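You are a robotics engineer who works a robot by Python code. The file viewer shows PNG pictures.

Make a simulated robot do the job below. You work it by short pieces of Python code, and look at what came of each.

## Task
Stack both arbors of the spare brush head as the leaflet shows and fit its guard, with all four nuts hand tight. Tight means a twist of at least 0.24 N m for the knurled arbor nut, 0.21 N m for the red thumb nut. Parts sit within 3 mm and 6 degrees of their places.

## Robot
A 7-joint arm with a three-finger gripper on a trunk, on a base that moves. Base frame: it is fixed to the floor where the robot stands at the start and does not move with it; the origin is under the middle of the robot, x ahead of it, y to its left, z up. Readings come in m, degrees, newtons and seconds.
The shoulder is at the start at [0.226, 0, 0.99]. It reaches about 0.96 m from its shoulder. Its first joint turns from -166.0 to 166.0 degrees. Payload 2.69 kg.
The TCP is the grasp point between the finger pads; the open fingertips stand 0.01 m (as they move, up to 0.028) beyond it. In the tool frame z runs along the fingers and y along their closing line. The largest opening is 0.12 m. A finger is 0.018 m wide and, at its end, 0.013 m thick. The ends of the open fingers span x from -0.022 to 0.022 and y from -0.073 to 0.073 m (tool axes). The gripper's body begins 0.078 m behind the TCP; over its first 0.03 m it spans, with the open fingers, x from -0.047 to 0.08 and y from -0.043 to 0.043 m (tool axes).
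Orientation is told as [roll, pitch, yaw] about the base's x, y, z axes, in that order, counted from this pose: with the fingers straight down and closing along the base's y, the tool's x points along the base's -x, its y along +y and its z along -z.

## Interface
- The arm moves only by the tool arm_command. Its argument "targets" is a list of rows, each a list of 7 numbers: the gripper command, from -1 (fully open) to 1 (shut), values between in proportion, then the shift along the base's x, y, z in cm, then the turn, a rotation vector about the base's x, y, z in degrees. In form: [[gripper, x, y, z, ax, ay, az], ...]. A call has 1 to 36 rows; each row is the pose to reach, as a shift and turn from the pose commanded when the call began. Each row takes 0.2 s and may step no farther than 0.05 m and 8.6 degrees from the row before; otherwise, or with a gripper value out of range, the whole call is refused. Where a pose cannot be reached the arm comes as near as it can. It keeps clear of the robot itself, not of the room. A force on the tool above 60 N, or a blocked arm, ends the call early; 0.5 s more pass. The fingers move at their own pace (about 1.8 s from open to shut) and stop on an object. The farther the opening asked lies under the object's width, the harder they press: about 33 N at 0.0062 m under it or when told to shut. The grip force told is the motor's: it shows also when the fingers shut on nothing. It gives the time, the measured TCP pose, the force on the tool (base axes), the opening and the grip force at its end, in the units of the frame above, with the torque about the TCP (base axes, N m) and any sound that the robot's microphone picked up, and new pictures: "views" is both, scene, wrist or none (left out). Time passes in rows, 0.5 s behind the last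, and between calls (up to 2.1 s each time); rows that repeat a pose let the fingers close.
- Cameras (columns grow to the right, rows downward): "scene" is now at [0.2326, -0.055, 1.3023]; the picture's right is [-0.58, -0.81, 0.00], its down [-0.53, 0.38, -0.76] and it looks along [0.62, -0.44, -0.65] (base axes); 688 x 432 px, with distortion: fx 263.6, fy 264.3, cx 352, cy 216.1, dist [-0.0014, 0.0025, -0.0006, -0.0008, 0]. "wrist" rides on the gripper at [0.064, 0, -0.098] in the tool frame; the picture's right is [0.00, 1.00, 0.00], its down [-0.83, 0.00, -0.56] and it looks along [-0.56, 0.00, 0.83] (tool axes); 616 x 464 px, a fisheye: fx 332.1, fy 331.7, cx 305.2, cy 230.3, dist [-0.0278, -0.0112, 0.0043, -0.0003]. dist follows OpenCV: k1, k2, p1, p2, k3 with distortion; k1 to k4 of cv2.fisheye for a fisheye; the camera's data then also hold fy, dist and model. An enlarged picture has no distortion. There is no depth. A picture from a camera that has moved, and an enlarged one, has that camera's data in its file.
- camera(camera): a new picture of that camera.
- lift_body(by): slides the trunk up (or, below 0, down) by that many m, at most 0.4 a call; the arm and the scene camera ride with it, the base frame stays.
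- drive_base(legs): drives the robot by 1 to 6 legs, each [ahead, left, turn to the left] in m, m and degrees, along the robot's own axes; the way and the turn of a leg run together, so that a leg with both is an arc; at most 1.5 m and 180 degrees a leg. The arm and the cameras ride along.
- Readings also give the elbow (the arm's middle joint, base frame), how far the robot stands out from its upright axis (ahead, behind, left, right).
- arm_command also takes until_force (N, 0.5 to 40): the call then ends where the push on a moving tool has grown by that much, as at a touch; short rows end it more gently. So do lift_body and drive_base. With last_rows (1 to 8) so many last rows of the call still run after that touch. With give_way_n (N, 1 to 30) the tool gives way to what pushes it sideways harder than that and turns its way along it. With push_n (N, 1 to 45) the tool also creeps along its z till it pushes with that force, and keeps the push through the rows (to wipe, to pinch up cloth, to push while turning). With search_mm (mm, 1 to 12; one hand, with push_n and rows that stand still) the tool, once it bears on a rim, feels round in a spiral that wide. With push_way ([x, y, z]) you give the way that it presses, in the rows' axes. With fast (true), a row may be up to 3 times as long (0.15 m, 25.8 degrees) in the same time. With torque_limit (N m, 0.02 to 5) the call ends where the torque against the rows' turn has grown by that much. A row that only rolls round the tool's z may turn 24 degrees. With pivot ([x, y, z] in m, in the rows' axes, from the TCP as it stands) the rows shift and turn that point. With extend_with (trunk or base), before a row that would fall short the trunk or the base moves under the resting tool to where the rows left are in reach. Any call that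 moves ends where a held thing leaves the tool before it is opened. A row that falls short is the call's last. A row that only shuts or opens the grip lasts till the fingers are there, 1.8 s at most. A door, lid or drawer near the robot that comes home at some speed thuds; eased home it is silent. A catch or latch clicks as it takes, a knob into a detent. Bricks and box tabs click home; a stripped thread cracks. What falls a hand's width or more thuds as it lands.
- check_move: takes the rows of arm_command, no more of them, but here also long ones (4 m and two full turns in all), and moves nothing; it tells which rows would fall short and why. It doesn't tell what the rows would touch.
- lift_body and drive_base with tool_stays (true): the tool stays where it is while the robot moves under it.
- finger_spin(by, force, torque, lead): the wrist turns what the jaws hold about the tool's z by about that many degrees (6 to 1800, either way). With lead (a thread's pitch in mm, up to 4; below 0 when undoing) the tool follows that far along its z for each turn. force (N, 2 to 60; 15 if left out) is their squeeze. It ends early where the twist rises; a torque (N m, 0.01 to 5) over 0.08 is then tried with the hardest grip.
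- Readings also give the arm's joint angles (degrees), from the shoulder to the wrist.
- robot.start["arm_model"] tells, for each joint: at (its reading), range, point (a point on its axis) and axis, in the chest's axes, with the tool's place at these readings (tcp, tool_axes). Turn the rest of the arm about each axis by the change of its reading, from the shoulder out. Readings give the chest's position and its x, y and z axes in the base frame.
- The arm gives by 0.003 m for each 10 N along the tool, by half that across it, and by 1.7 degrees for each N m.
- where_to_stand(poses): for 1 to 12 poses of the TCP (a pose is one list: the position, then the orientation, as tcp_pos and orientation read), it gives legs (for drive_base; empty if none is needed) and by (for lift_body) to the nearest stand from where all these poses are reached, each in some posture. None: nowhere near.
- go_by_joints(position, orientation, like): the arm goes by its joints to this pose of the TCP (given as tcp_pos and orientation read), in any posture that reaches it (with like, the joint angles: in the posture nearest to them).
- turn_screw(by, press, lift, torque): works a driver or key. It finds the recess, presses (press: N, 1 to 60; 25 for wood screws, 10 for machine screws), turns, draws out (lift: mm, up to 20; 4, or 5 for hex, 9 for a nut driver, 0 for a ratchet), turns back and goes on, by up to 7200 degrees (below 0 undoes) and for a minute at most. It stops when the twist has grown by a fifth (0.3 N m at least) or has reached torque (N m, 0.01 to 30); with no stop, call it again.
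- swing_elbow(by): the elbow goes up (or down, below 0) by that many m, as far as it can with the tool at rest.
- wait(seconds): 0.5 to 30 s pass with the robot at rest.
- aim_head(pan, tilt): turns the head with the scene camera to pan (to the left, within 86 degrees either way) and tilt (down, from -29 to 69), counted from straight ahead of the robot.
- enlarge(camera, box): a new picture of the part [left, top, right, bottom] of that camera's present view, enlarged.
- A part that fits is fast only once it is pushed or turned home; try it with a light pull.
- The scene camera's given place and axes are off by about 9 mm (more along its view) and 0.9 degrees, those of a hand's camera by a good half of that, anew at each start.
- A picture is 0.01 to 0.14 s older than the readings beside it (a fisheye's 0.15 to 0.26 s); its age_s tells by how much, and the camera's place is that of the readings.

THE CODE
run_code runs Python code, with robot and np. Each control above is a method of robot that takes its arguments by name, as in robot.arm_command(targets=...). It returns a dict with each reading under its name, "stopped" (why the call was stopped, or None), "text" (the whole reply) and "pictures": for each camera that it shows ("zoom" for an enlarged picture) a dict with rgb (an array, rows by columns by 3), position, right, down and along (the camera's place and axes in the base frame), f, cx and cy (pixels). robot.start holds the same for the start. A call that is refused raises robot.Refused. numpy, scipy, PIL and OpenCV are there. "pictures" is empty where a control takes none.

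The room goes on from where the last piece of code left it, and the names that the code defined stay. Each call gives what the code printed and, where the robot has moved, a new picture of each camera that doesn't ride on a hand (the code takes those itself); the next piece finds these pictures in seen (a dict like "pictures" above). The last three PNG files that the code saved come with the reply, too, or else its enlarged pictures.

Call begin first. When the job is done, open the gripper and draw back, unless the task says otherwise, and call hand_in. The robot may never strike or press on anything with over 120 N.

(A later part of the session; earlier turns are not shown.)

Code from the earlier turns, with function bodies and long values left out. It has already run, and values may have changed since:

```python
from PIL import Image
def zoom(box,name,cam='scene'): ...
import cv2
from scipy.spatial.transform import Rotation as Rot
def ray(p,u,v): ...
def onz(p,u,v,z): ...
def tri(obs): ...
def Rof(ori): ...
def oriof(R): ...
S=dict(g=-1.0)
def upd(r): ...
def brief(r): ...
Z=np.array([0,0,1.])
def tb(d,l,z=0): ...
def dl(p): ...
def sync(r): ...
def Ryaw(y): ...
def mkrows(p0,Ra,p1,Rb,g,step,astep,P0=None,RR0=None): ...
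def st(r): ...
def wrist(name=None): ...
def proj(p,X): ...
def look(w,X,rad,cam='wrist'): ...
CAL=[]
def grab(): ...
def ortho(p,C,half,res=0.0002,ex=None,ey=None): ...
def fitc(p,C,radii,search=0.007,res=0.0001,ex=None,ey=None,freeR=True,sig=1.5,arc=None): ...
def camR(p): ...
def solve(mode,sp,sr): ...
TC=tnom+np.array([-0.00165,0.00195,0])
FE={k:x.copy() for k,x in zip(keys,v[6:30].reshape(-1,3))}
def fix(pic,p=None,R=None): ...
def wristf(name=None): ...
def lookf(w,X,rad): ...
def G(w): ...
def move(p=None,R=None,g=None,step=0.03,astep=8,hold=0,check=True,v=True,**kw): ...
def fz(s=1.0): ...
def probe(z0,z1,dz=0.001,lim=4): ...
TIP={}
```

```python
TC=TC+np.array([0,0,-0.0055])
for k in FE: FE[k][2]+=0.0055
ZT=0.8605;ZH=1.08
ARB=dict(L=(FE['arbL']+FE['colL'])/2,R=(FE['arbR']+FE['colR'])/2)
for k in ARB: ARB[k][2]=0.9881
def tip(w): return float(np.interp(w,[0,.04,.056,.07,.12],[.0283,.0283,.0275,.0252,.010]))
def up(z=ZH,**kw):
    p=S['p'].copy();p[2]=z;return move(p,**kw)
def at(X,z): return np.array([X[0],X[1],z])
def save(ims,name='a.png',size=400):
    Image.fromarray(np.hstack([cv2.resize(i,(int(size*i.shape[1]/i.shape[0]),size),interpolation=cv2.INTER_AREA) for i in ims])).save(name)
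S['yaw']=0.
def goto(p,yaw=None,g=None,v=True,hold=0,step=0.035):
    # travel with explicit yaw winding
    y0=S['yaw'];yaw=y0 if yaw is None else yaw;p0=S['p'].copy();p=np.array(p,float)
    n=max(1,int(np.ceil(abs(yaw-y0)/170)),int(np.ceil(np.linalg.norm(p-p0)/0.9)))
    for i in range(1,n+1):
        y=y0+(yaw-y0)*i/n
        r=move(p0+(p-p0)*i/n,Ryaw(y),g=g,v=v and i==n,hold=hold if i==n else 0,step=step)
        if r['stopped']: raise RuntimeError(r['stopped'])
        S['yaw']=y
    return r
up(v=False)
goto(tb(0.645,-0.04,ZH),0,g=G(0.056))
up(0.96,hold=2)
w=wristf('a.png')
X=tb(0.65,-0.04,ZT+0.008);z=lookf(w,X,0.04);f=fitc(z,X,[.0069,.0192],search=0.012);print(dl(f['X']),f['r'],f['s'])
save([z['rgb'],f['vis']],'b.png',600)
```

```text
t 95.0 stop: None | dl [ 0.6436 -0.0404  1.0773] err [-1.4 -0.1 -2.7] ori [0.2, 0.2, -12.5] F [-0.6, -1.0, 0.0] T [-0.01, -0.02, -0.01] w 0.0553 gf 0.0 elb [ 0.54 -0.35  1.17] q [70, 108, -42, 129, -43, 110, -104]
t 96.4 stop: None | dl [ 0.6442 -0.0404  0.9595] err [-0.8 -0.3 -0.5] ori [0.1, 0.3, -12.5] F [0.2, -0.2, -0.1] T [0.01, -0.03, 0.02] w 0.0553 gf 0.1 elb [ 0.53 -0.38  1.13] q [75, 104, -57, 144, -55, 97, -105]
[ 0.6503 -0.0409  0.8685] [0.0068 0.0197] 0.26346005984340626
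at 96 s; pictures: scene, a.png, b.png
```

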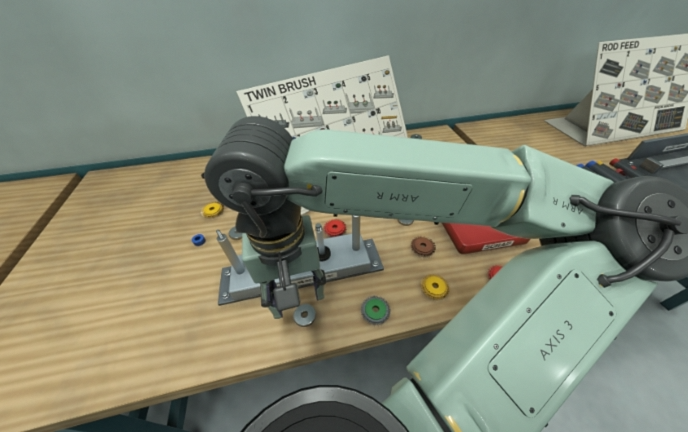

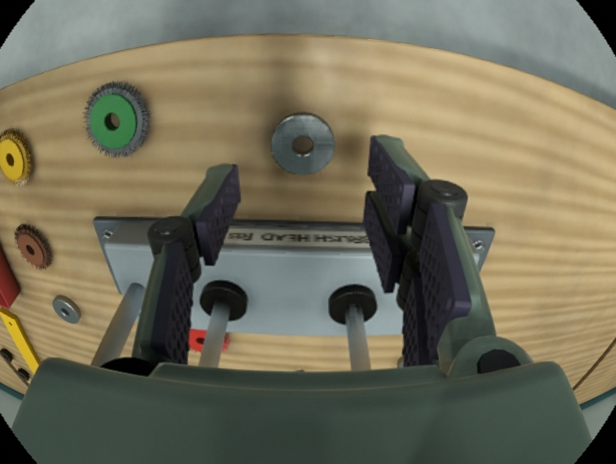

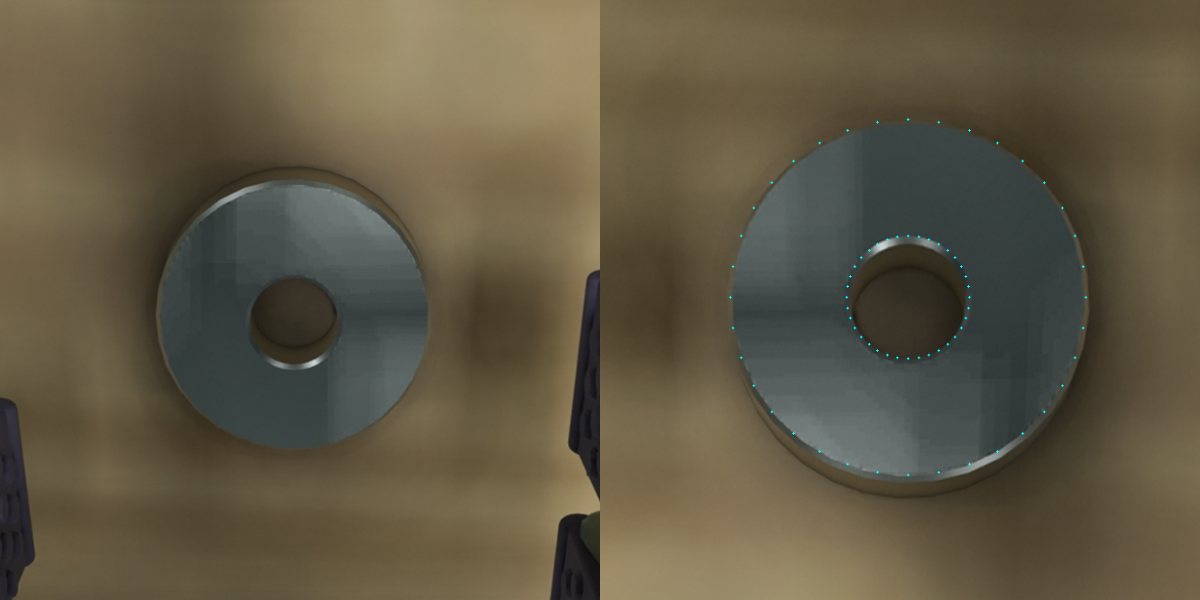

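```python
WF=f['X'].copy()
up(v=False)
def resync(r,n=2):
    # average a few independent readings
    ps=[np.array(r['tcp_pos'])];Rs=[Rof(r['orientation'])]
    for i in range(n):
        q=robot.arm_command(targets=[[S['g'],0,0,0.2*(1 if i%2==0 else -1),0,0,0]]*2)
        ps.append(np.array(q['tcp_pos'])-([0,0,0.002] if i%2==0 else 0*Z));Rs.append(Rof(q['orientation']))
    S['p']=np.mean(ps,0);S['R']=Rot.from_matrix(Rs).mean().as_matrix();S['r']=q
def drive(a,l,t=0):
    r=robot.drive_base(legs=[[a,l,t]]);resync(r,6)
    b=r['robot x, y, heading'];print('drive stop:',r['stopped'],'base',dl([b[0],b[1],0])[:2],b[2],'tcp',dl(S['p']),oriof(S['R']));return r
drive(-0.05,0)
goto(tb(0.76,-0.05,ZH),0,hold=2)
def meascol(w,show=None):
    out=[]
    for k in 'LR':
        C=at(ARB[k],0.9074);f=fitc(lookf(w,C,0.03),C,[.017],search=0.006);print(k,dl(f['X']),'d',(dl(f['X'])-dl(C))[:2]*1000,f['r'],f['s']);out.append(f)
    return out
o=meascol(wristf('a.png'));save([x['vis'] for x in o],'b.png')
```

```text
drive stop: None base [ 0.1301 -0.0442] -12.5 tcp [ 0.5932 -0.0404  1.0786] [  0.1   0.3 -12.5]
t 103.4 stop: None | dl [ 0.7589 -0.0512  1.0805] err [-1.3 -0.9  0.5] ori [-0.1, 0.0, -12.6] F [0.7, 0.3, 0.2] T [0.03, 0.02, 0.0] w 0.0553 gf 0.0 elb [ 0.55 -0.31  1.18] q [59, 112, -62, 105, -60, 109, -123]
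L [ 0.7503 -0.0066  0.9074] d [ 0.2671 -1.0598] [0.0169] 0.5355128115276978
R [ 0.7477 -0.0966  0.9074] d [ 0.2726 -0.8931] [0.0169] 0.5250481153134218
at 103 s; pictures: scene, a.png, b.png
```

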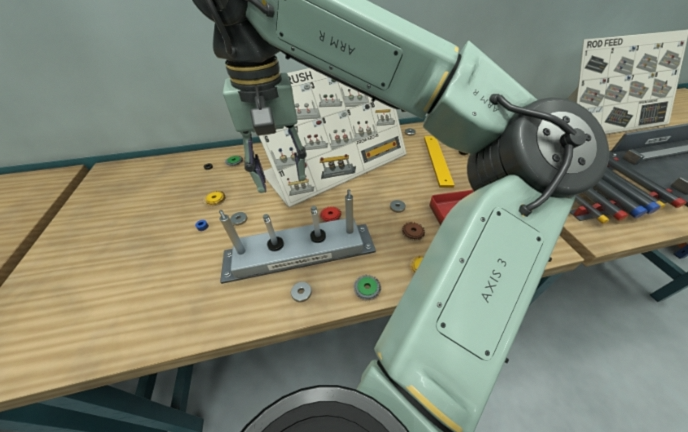

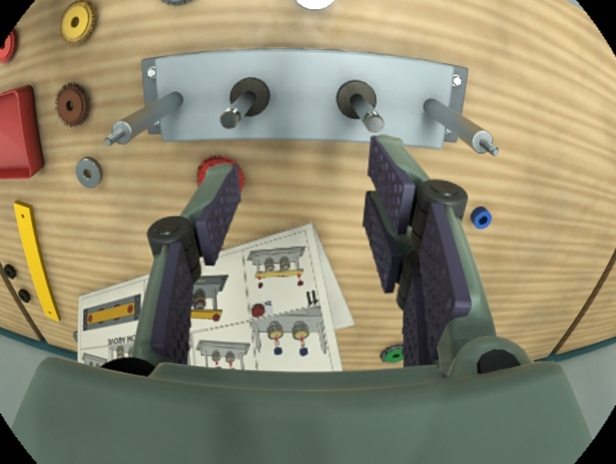

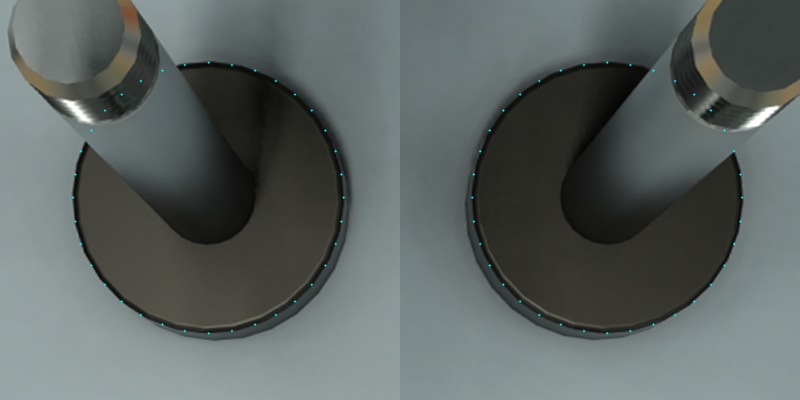

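```python
cf=[fix(c['w'],c['p'],c['R']) for c in CAL]
pR,e=tri([(cf[1],136,148),(cf[3],172,259),(cf[4],265,276),(cf[5],388,292)]);print(dl(pR),e)
pL,e=tri([(cf[1],547,168),(cf[5],107,37)]);print(dl(pL),e)
def locate(X,radii,search=0.01,show='a.png',**kw):
    w=wristf();z=lookf(w,X,max(radii)+0.018);f=fitc(z,X,radii,search=search,**kw)
    print('found',dl(f['X']),'r',(f['r']*1000).round(2),'s',round(f['s'],3),'shift',((dl(f['X'])-dl(X))[:2]*1000).round(1))
    f['w']=w;f['z']=z
    if show: save([w['rgb'],f['vis']],show,464)
    return f
def touch(zlim,force=3,step=0.002,v=True):
    p=S['p'].copy();p[2]=zlim;r=move(p,step=step,until_force=force,v=v);return r
goto(at(WF,ZH),0,v=False);up(0.925,hold=2)
f=locate(WF,[.0069,.0195],0.005)
move(at(f['X'],0.896),hold=1)
touch(0.884)
f=locate(f['X'],[.0069,.0195],0.004,'b.png')
```

```text
[ 0.7452 -0.1656  1.0169] [0.0001 0.0001 0.0008 0.0008]
[0.7521 0.0665 1.0134] [0.0009 0.0009]
t 106.2 stop: None | dl [ 0.6504 -0.0415  0.9242] err [-0.  -0.6 -0.8] ori [-0.2, -0.1, -12.6] F [-0.1, -1.3, 0.7] T [0.03, -0.02, 0.01] w 0.0553 gf 0.2 elb [ 0.51 -0.37  1.11] q [70, 101, -69, 138, -67, 95, -108]
found [ 0.6473 -0.0394  0.8685] r [ 6.98 19.4 ] s 0.315 shift [-3.   1.5]
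t 107.4 stop: None | dl [ 0.6472 -0.0392  0.8963] err [-0.   0.3  0.3] ori [-0.1, -0.1, -12.6] F [0.6, -0.6, 2.4] T [0.11, 0.01, 0.0] w 0.0553 gf 1.1 elb [ 0.51 -0.37  1.1 ] q [70, 100, -73, 141, -71, 93, -107]
t 108.4 stop: stopped in row 2: the force on the tool changed by as much as was asked; the commanded pose now lies on the row's line, as far along as the tool got | dl [ 0.6472 -0.0391  0.8962] err [-0.   0.4  0. ] ori [0.2, 0.0, -12.7] F [0.4, 0.5, 0.7] T [0.05, 0.01, -0.05] w 0.0553 gf 0.1 elb [ 0.51 -0.37  1.1 ] q [70, 100, -73, 141, -71, 93, -108]
found [ 0.6433 -0.0353  0.8685] r [ 6.73 19.67] s 0.04 shift [-4.   4.1]
at 108 s; pictures: scene, a.png, b.png
```

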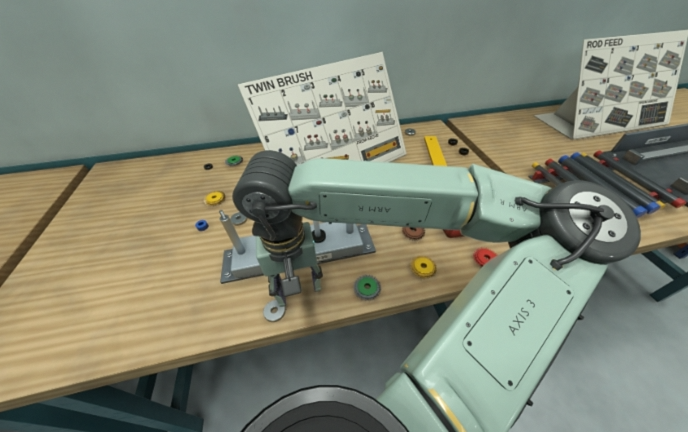

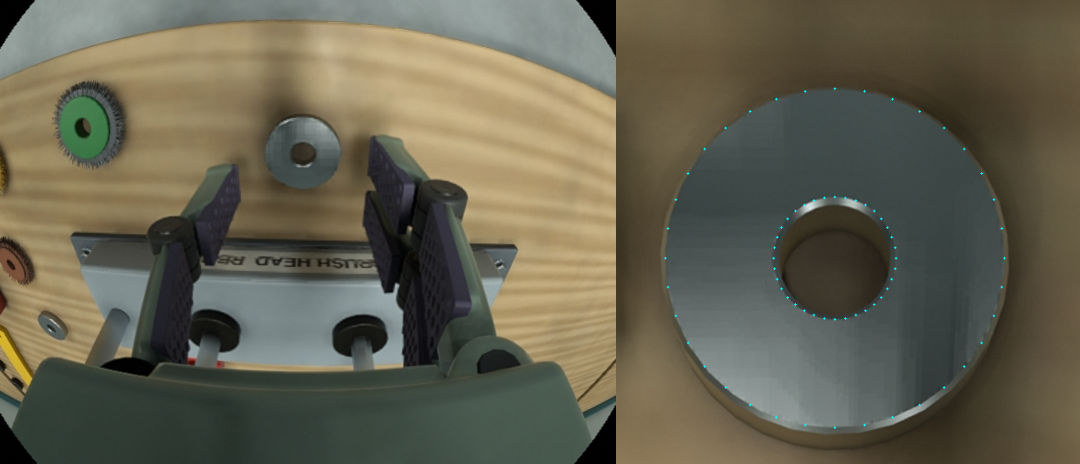

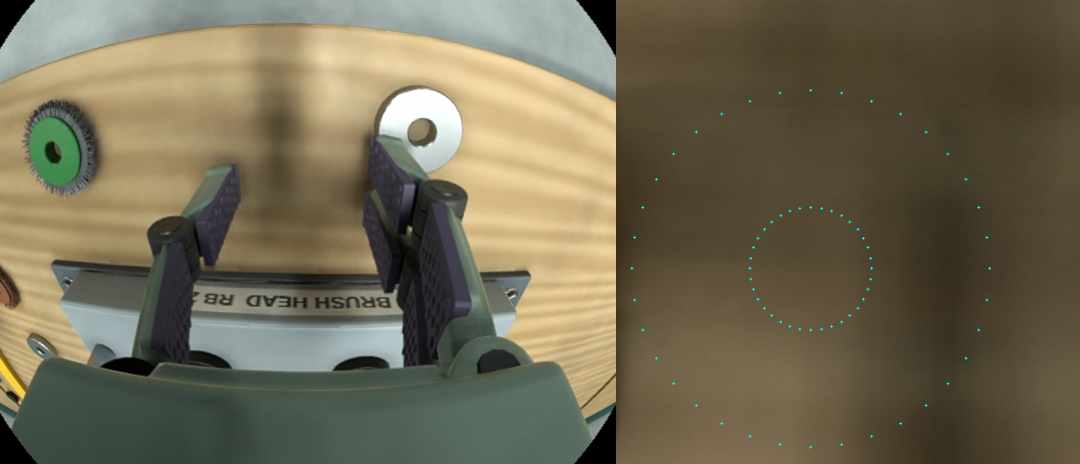

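```python
X=onz(f['w'],422,132,ZT+0.008);print(dl(X))
up(0.95,hold=2)
f=locate(X,[.0069,.0195],0.008,'a.png')
robot.wait(seconds=1.5)
f=locate(f['X'],[.0069,.0195],0.008,'b.png')
```

```text
[0.6221 0.011  0.8685]
t 109.3 stop: None | dl [ 0.6463 -0.0386  0.9502] err [-0.8  1.   0.2] ori [0.1, -0.1, -12.6] F [-0.3, 0.2, 0.1] T [0.0, 0.02, 0.01] w 0.0553 gf 0.0 elb [ 0.5  -0.37  1.13] q [70, 103, -64, 137, -63, 97, -108]
found [0.6226 0.0114 0.8685] r [ 6.9  19.27] s 0.538 shift [0.5 0.4]
found [0.6226 0.0114 0.8685] r [ 6.89 19.27] s 0.538 shift [ 0. -0.]
at 111 s; pictures: scene, a.png, b.png
```

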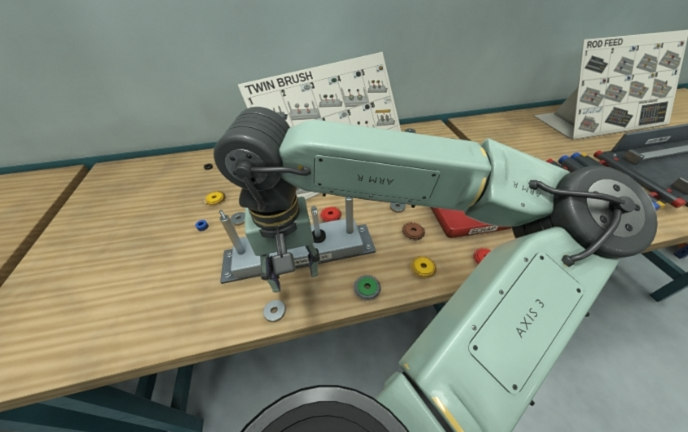

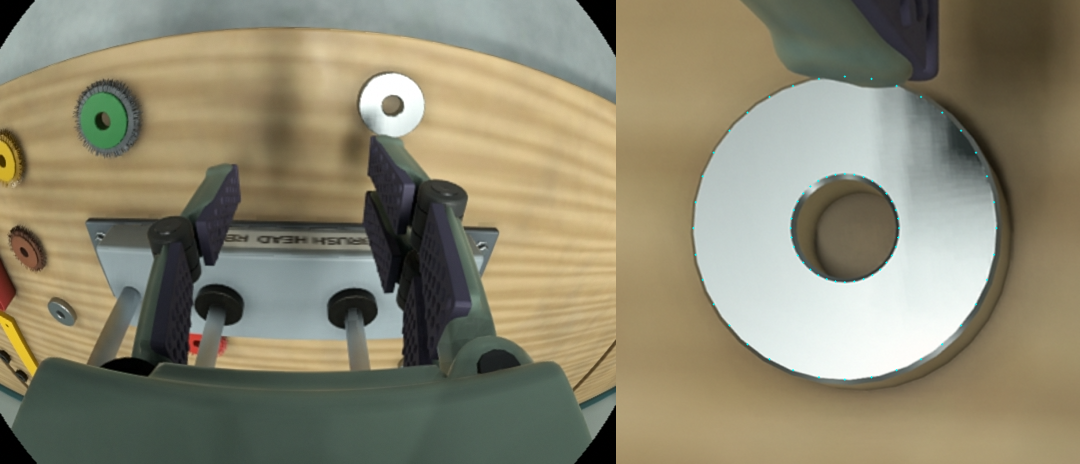

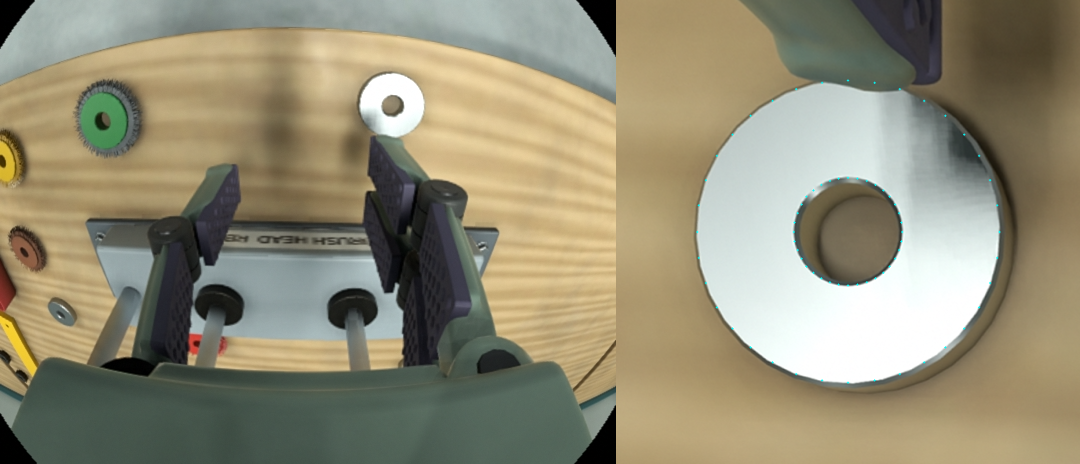

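```python
X=f['X'];move(at(X,0.94),v=False);move(at(X,0.908),hold=2)
f=locate(X,[.0069,.0195],0.005,'a.png')
assert f['s']>0.15 and np.linalg.norm(f['X']-X)<0.002
move(at(f['X'],0.900),v=False)
touch(0.884)
f=locate(f['X'],[.0069,.0195],0.004,'b.png')
```

```text
t 112.6 stop: None | dl [0.6228 0.0122 0.9077] err [ 0.4  0.7 -0.3] ori [0.1, -0.1, -12.6] F [-0.1, -0.2, -0.4] T [-0.01, 0.0, 0.03] w 0.0553 gf 0.0 elb [ 0.54 -0.34  1.13] q [63, 104, -71, 143, -66, 89, -97]
found [0.6233 0.012  0.8685] r [ 6.77 19.42] s 0.286 shift [0.6 0.6]
t 115.4 stop: stopped in row 8: the force on the tool changed by as much as was asked; the commanded pose now lies on the row's line, as far along as the tool got | dl [0.6229 0.0125 0.887 ] err [-0.3  0.6  0. ] ori [0.1, -0.1, -12.6] F [0.0, 0.8, 0.7] T [-0.01, 0.0, -0.01] w 0.0553 gf 0.0 elb [ 0.55 -0.34  1.12] q [62, 103, -75, 144, -70, 88, -96]
found [0.6227 0.0119 0.8685] r [ 6.76 19.27] s 0.313 shift [-0.5 -0.1]
at 115 s; pictures: scene, a.png, b.png
```

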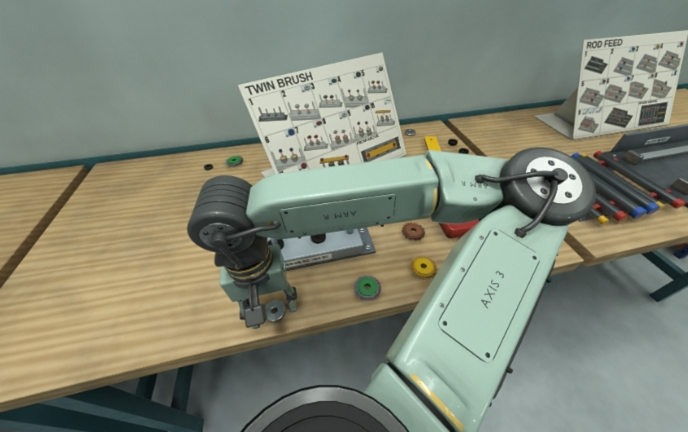

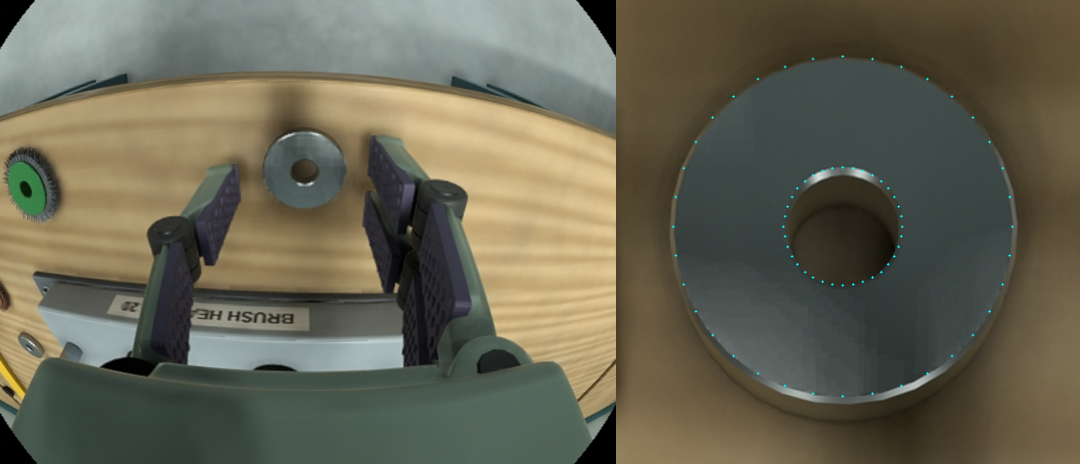

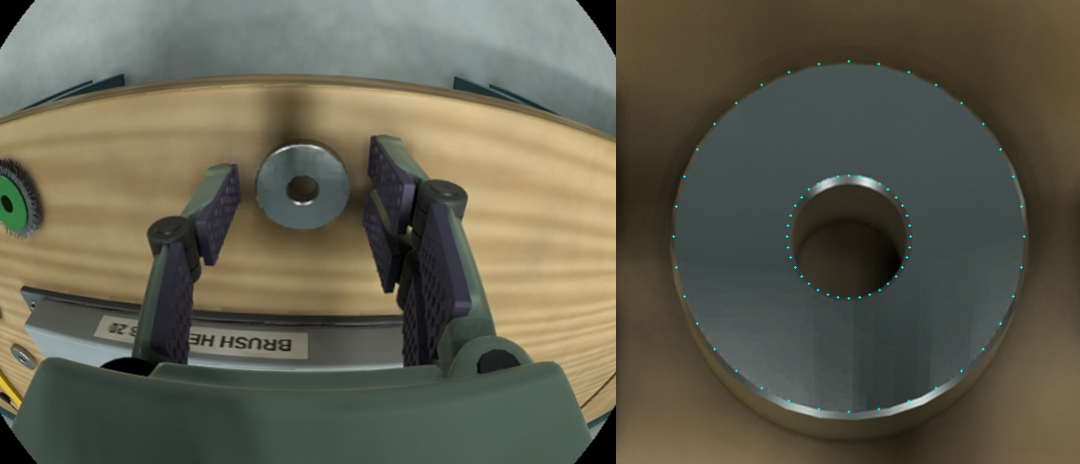

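```python
up(S['p'][2]+0.0015,v=False);zg=S['p'][2]
move(g=G(0.044),v=False);r=move(g=G(0.035),hold=2)
up(zg+0.01,step=0.005,v=False);up(0.95,hold=1)
def inhand(ztop,radii,show='a.png',search=0.004):
    # ztop: top face of the part along tool z
    C=S['p']+S['R']@np.array([0,0,ztop]);w=wristf();z=lookf(w,C,max(radii)+0.012);f=fitc(z,C,radii,search=search)
    off=S['R'].T@(f['X']-S['p']);print('in hand',(off*1000).round(2),'r',(f['r']*1000).round(2),'s',round(f['s'],3))
    if show: save([w['rgb'],z['rgb'],f['vis']],show,464)
    f['off']=off;f['w']=w;return f
h=inhand(0.0283+0.0007-0.008,[.0068,.0194])
```

```text
t 117.6 stop: None | dl [0.6233 0.0129 0.8882] err [ 0.2  0.9 -0.3] ori [0.1, -0.1, -12.6] F [-0.5, -0.3, -0.4] T [0.0, 0.02, -0.02] w 0.0386 gf 15.9 elb [ 0.55 -0.34  1.13] q [62, 104, -74, 144, -70, 88, -96]
t 119.3 stop: None | dl [0.6233 0.0127 0.9502] err [0.2 0.7 0.2] ori [0.1, 0.0, -12.6] F [0.7, -0.5, -0.5] T [0.01, -0.01, 0.02] w 0.0386 gf 15.8 elb [ 0.54 -0.34  1.15] q [63, 106, -64, 140, -60, 93, -98]
in hand [-0.13  0.42 21.  ] r [ 7.   19.41] s 0.345
at 119 s; pictures: scene, a.png
```

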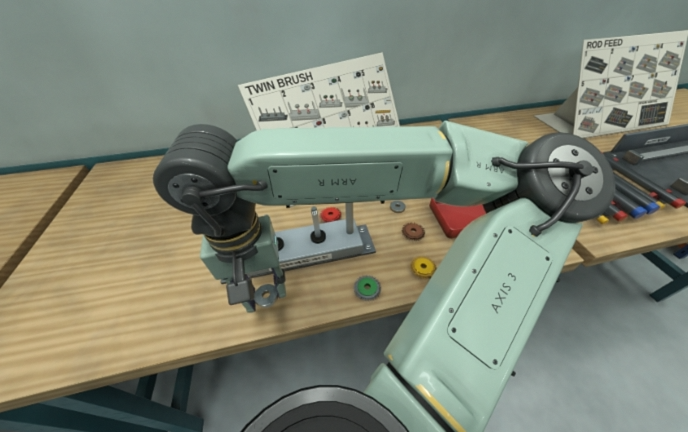

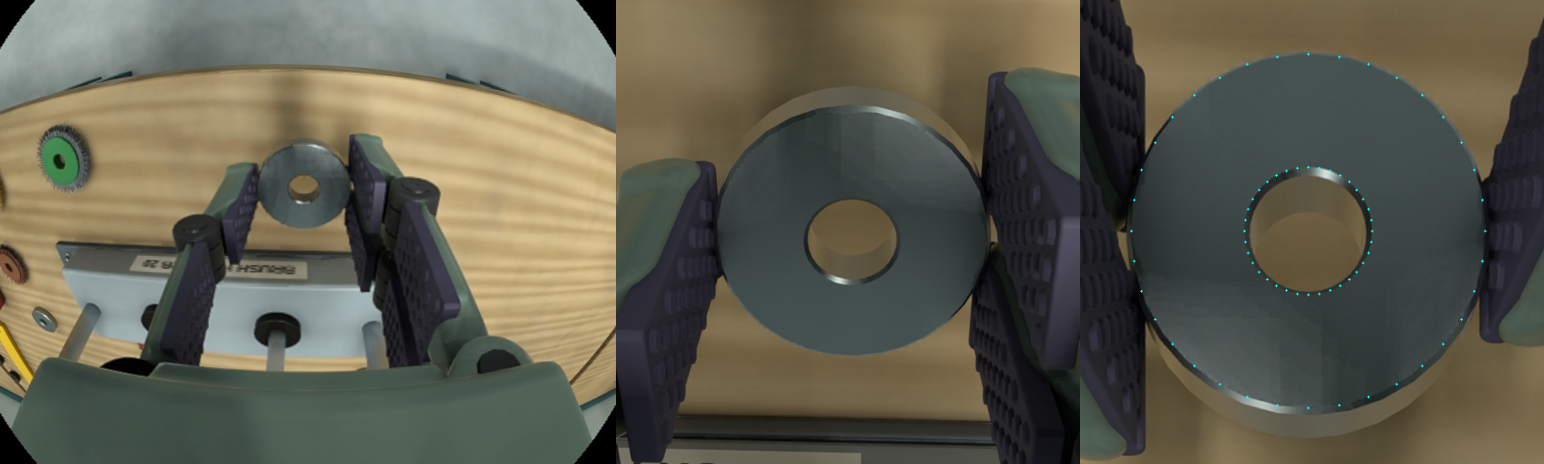

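```python
YAW=dict(R=-91.7,L=-271.7)
def aim(k,X=None,rad=.00495,z=1.06,show='a.png',search=0.0018,offs=0.03,yaw=None):
    X=ARB[k] if X is None else X;yaw=YAW[k] if yaw is None else yaw
    R=Ryaw(yaw);p=at(X-R@np.array([offs,0,0]),z)
    if S['p'][2]<ZH-0.021: up(v=False)
    if np.linalg.norm((p-S['p'])[:2])>0.05 or abs(yaw-S['yaw'])>5: goto(at(p,ZH),yaw,v=False)
    move(p,R,hold=2)
    w=wristf();zz=lookf(w,X,0.016);f=fitc(zz,X,[rad],search=search,res=0.00005,sig=2.5,freeR=False)
    print('tip',dl(f['X']),'shift',((dl(f['X'])-dl(X))[:2]*1000).round(2),'s',round(f['s'],3))
    f['w']=w
    if show: save([w['rgb'],zz['rgb'],f['vis']],show,464)
    return f
a=aim('R')
C=at(ARB['R'],0.9074);f=fitc(lookf(a['w'],C,0.03),C,[.017],search=0.004);print((dl(f['X'])-dl(C))*1000)
h=inhand(0.021,[.0068,.0194],'b.png')
```

```text
t 124.5 stop: None | dl [ 0.7466 -0.1256  1.061 ] err [0.1 0.1 1. ] ori [0.0, 0.1, -104.2] F [0.3, -0.3, -1.4] T [0.0, -0.01, -0.02] w 0.0386 gf 16.2 elb [ 0.48 -0.35  1.2 ] q [74, 116, -66, 109, -57, 102, -44]
tip [ 0.7466 -0.0958  0.9881] shift [-0.8  -0.14] s 0.406
[-1.1208  0.0598  0.    ]
in hand [-0.11  0.42 21.  ] r [ 6.98 19.41] s 0.53
at 125 s; pictures: scene, a.png, b.png
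```

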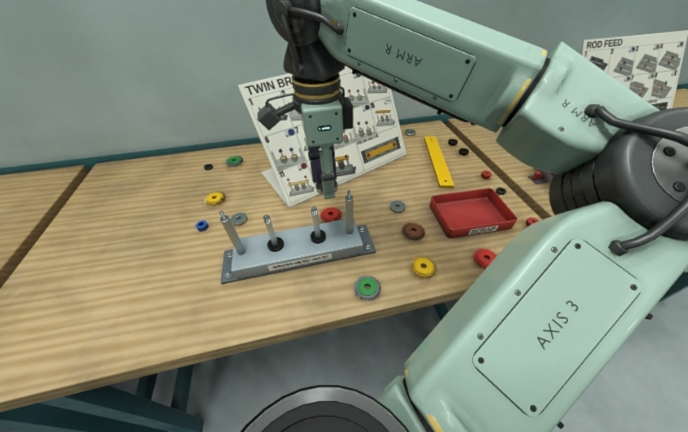

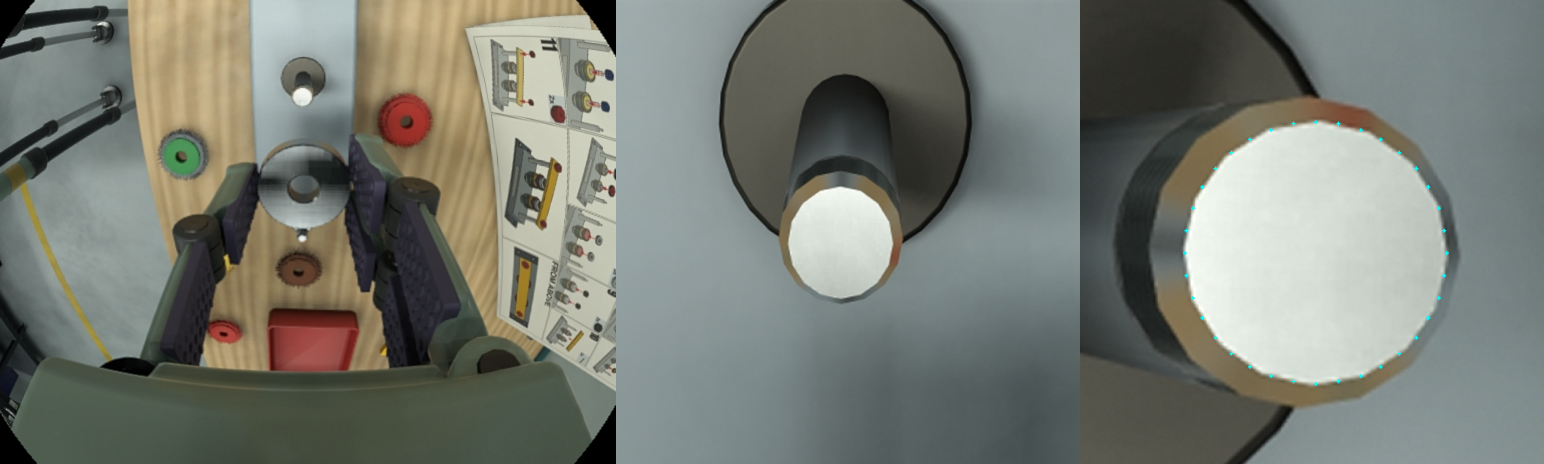

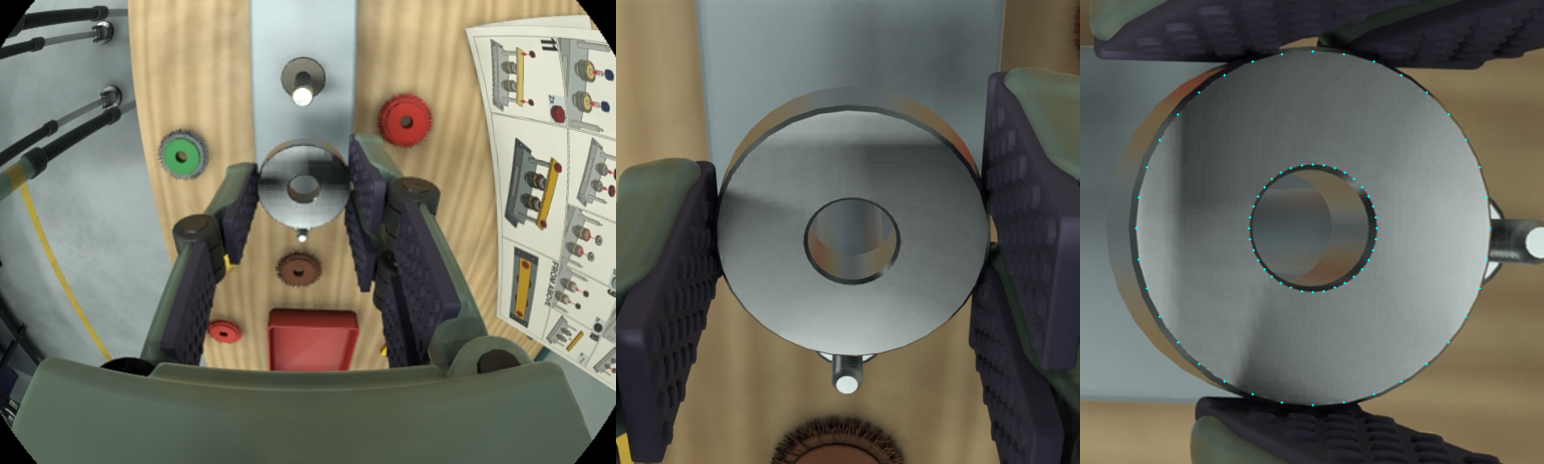

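```python
def over(Xt,off,zbot,gap=0.004):
    p=Xt-S['R']@np.array([off[0],off[1],0]);p[2]=Xt[2]+zbot+gap
    move(at(p,max(p[2]+0.012,S['p'][2]-0.025)),v=False);return move(p,step=0.008,hold=1,v=False)
over(a['X'],h['off'],0.029)
r=touch(0.9881+0.029-0.014,force=4,step=0.0015)
h2=inhand(0.021,[.0068,.0194],'a.png')
```

```text
t 129.3 stop: stopped in row 12: the force on the tool changed by as much as was asked; the commanded pose now lies on the row's line, as far along as the tool got | dl [ 0.7472 -0.0958  1.0058] err [ 0.9 -0.3  0. ] ori [0.0, 0.1, -104.2] F [0.9, 0.4, 0.6] T [0.03, 0.01, -0.01] w 0.0386 gf 16.1 elb [ 0.49 -0.35  1.19] q [71, 113, -70, 115, -61, 96, -38]
in hand [-0.12  0.42 21.  ] r [ 6.98 19.42] s 0.472
at 129 s; pictures: scene, a.png
```

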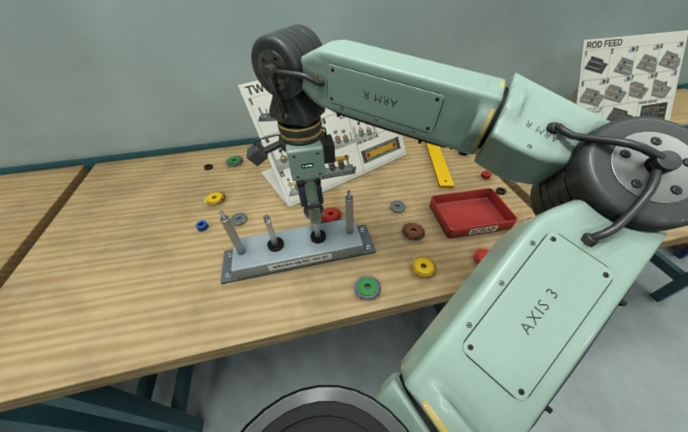

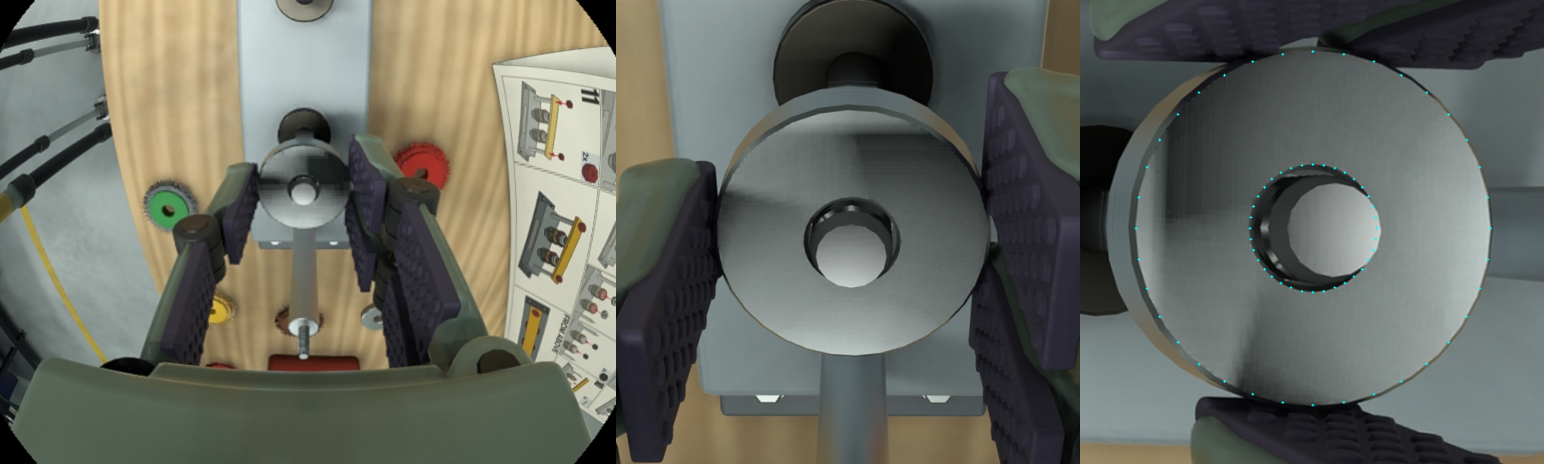

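```python
def slide(zexp,force=6):
    # lower along the arbor till it seats near zexp
    for i in range(8):
        if S['p'][2]>zexp+0.007:
            r=touch(zexp+0.005,force=force,step=0.005)
        else:
            r=touch(zexp-0.004,force=force-1,step=0.001)
            if not r['stopped'] or S['p'][2]<zexp+0.002: break
        if r['stopped']:
            Fm,_=fz(0.8);print(' mean F',Fm)
            if Fm[2]>6: break
            move(S['p']+np.array([Fm[0],Fm[1],0])*0.00012,v=False)
    print('seat z',round(S['p'][2],4),'expected',round(zexp,4),'F',fz(0.8))
slide(0.9074+0.029)
h2=inhand(0.021,[.0068,.0194],'a.png')
```

```text
t 130.2 stop: stopped in row 2: the force on the tool changed by as much as was asked; the commanded pose now lies on the row's line, as far along as the tool got | dl [ 0.7473 -0.0961  1.0054] err [ 0.9 -0.6  0. ] ori [0.0, 0.1, -104.2] F [-1.5, -0.2, -0.6] T [-0.01, 0.02, 0.01] w 0.0386 gf 15.7 elb [ 0.5  -0.35  1.19] q [71, 113, -70, 115, -61, 96, -38]
 mean F [-0.8 -1.1 -1.2]
t 134.3 stop: None | dl [ 0.748  -0.0958  0.9409] err [ 1.8 -0.4 -0.5] ori [-0.1, 0.1, -104.2] F [-0.4, 0.8, 0.0] T [-0.01, 0.04, -0.01] w 0.0386 gf 16.2 elb [ 0.5  -0.36  1.16] q [71, 109, -77, 120, -67, 91, -37]
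t 136.3 stop: stopped in row 8: the force on the tool changed by as much as was asked; the commanded pose now lies on the row's line, as far along as the tool got | dl [ 0.7458 -0.0953  0.9368] err [-0.3  0.6  0. ] ori [0.0, 0.1, -104.2] F [-1.0, -0.2, 0.5] T [0.03, 0.0, 0.04] w 0.0386 gf 16.0 elb [ 0.5  -0.36  1.15] q [71, 109, -78, 121, -68, 90, -36]
seat z 0.9368 expected 0.9364 F (array([-0.5, -0.1,  0.5]), array([ 0.02, -0.02,  0.02]))
in hand [-0.5   0.43 21.  ] r [ 7.03 19.54] s 0.331
at 137 s; pictures: scene, a.png
```

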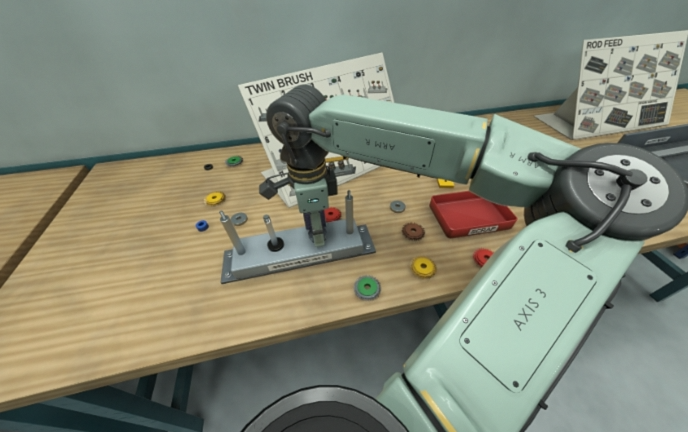

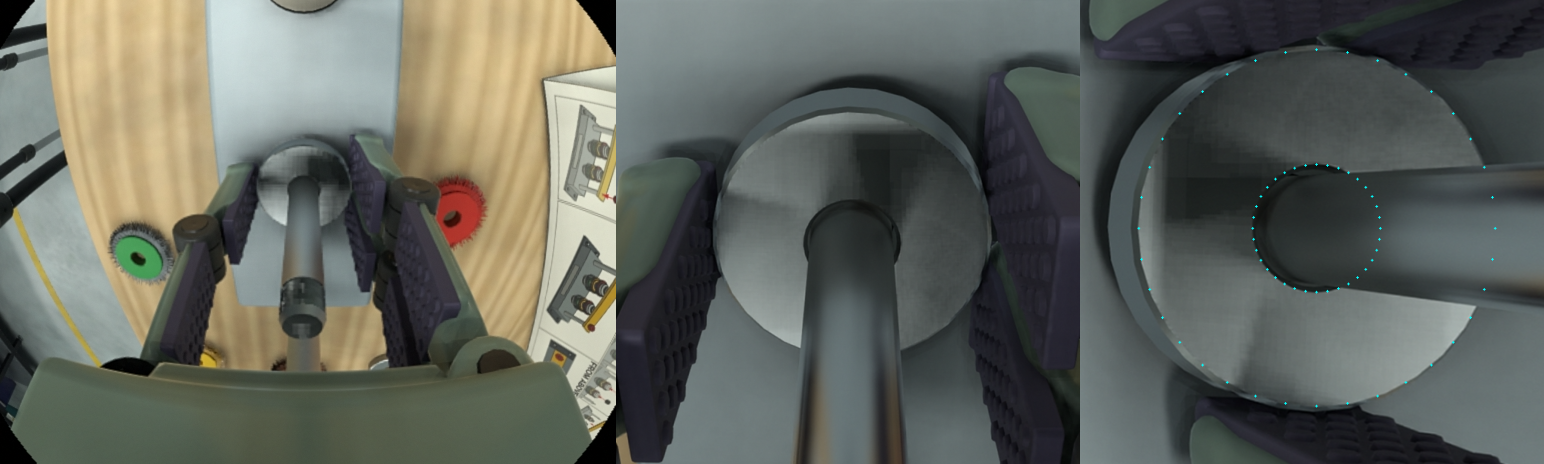

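```python
def release(wd):
    move(g=G(wd),hold=1,v=False);up(S['p'][2]+0.015,step=0.008,v=False);r=up(ZH)
release(0.054)
w=wristf('b.png')
def hover(X,yaw,wd,radii,z=0.95,search=0.012,show='a.png'):
    if S['p'][2]<ZH-0.001: up(v=False)
    goto(at(X,ZH),yaw,g=G(wd),v=False);up(z,hold=2)
    return locate(X,radii,search,show)
f=hover(at(FE['wB'],ZT+.008),-180,0.056,[.0069,.0194],z=1.0)
```

```text
t 140.1 stop: None | dl [ 0.7467 -0.095   1.0793] err [ 0.7  0.7 -0.7] ori [0.0, 0.1, -104.2] F [0.3, -1.4, 0.0] T [0.0, 0.01, 0.01] w 0.0544 gf 0.2 elb [ 0.49 -0.33  1.21] q [70, 118, -64, 107, -55, 103, -40]
t 143.9 stop: None | dl [0.8906 0.083  0.9991] err [-0.  -1.  -0.9] ori [0.0, -0.2, 167.3] F [0.2, -0.4, -0.4] T [0.0, 0.01, -0.01] w 0.056 gf 0.1 elb [ 0.66 -0.19  1.19] q [31, 115, -87, 83, -66, 96, 54]
found [0.8906 0.0837 0.8685] r [ 6.93 19.43] s 0.691 shift [ 0.1 -0.2]
at 144 s; pictures: scene, b.png, a.png
```

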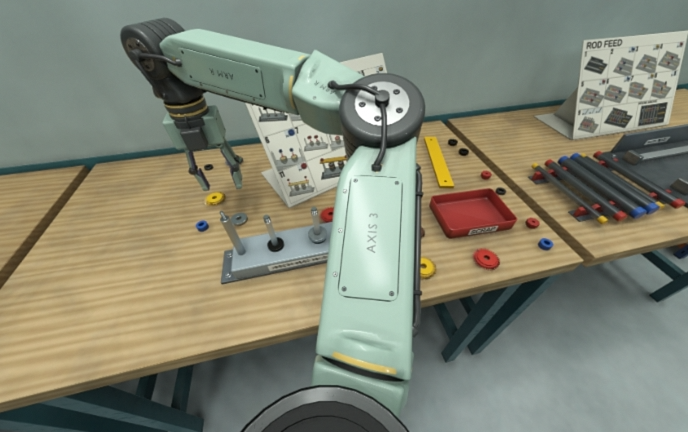

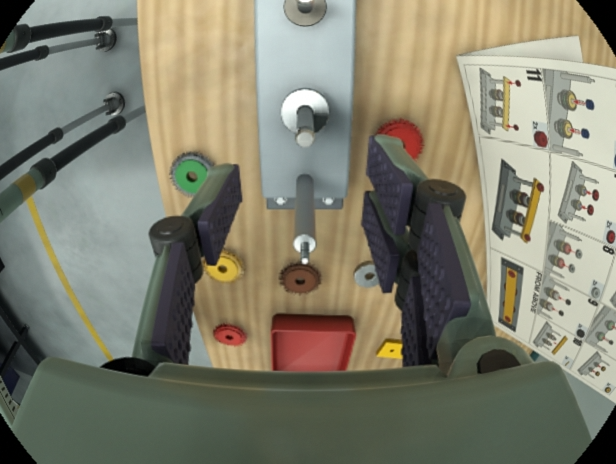

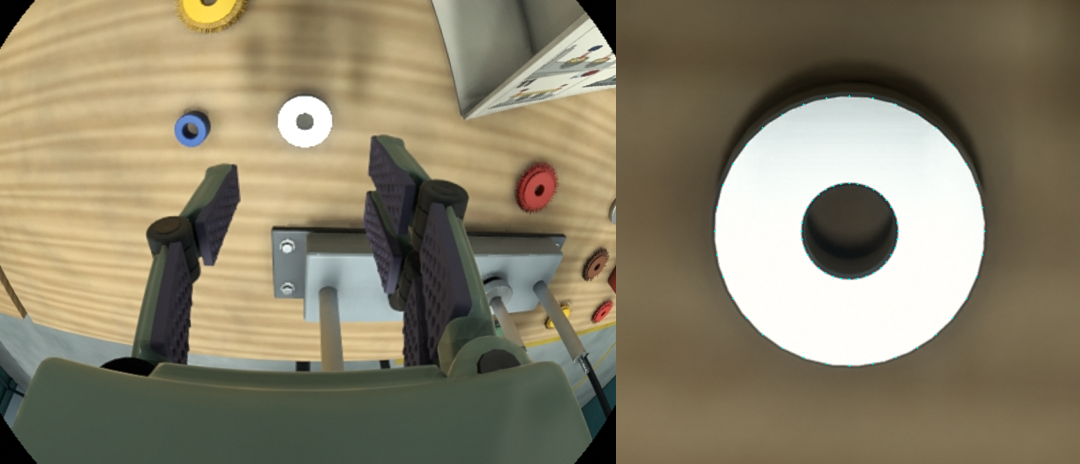

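```python
def pick(X,dia,th,radii,wopen,under=0.005,zlift=0.95,smin=0.12,**kw):
    zh=ZT+th+tip(wopen)+0.012
    move(at(X,zh+0.02),g=G(wopen),v=False);move(at(X,zh),hold=2,v=False)
    f=locate(X,radii,0.004,'a.png',**kw)
    assert f['s']>smin and np.linalg.norm(f['X']-X)<0.003,'part not where expected'
    move(at(f['X'],zh-0.006),v=False)
    zt=ZT+tip(wopen)
    r=touch(zt-0.004,step=0.002)
    assert r['stopped'] and abs(S['p'][2]-zt)<0.003,('touch height',S['p'][2],zt)
    f2=locate(f['X'],radii,0.004,'a.png',**kw)
    assert f2['s']>smin and np.linalg.norm((f2['X']-S['p'])[:2])<0.003,'part moved'
    move(at(f2['X'],S['p'][2]+tip(dia)-tip(wopen)+0.0008),v=False);zg=S['p'][2]
    move(g=G(dia+0.004),v=False);r=move(g=G(dia-under),hold=2)
    up(zg+0.01,step=0.005,v=False);up(zlift,hold=1)
    zb=tip(dia)+0.0007
    h=inhand(zb-th,radii,'b.png');h['zb']=zb;h['th']=th;h['radii']=radii;h['dia']=dia
    return h
h=pick(f['X'],0.04,0.008,[.0069,.0194],0.056)
```

```text
found [0.8893 0.0824 0.8685] r [ 6.98 19.55] s 0.645 shift [-1.3 -1.4]
t 148.5 stop: stopped in row 9: the force on the tool changed by as much as was asked; the commanded pose now lies on the row's line, as far along as the tool got | dl [0.8908 0.0841 0.8878] err [1.9 1.4 0. ] ori [0.0, -0.2, 167.3] F [-0.4, -0.1, 0.4] T [-0.04, 0.0, -0.03] w 0.056 gf 0.1 elb [ 0.67 -0.2   1.14] q [32, 107, -94, 90, -72, 86, 57]
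found [0.8898 0.0825 0.8685] r [ 6.93 19.35] s 0.544 shift [0.5 0.2]
t 150.5 stop: None | dl [0.8899 0.0827 0.8894] err [ 0.2  0.2 -0. ] ori [0.0, -0.2, 167.3] F [-0.3, 0.3, -0.2] T [-0.03, -0.02, 0.0] w 0.0394 gf 17.8 elb [ 0.67 -0.2   1.14] q [32, 107, -94, 90, -72, 86, 57]
t 152.1 stop: None | dl [0.8886 0.0834 0.9499] err [-0.9  1.1 -0.1] ori [0.0, -0.2, 167.3] F [1.2, -0.7, -0.5] T [-0.04, 0.02, -0.02] w 0.0394 gf 18.1 elb [ 0.66 -0.19  1.17] q [32, 112, -90, 87, -68, 91, 56]
in hand [ 0.37  0.2  21.  ] r [ 6.96 19.42] s 0.624
at 152 s; pictures: scene, a.png, b.png
```

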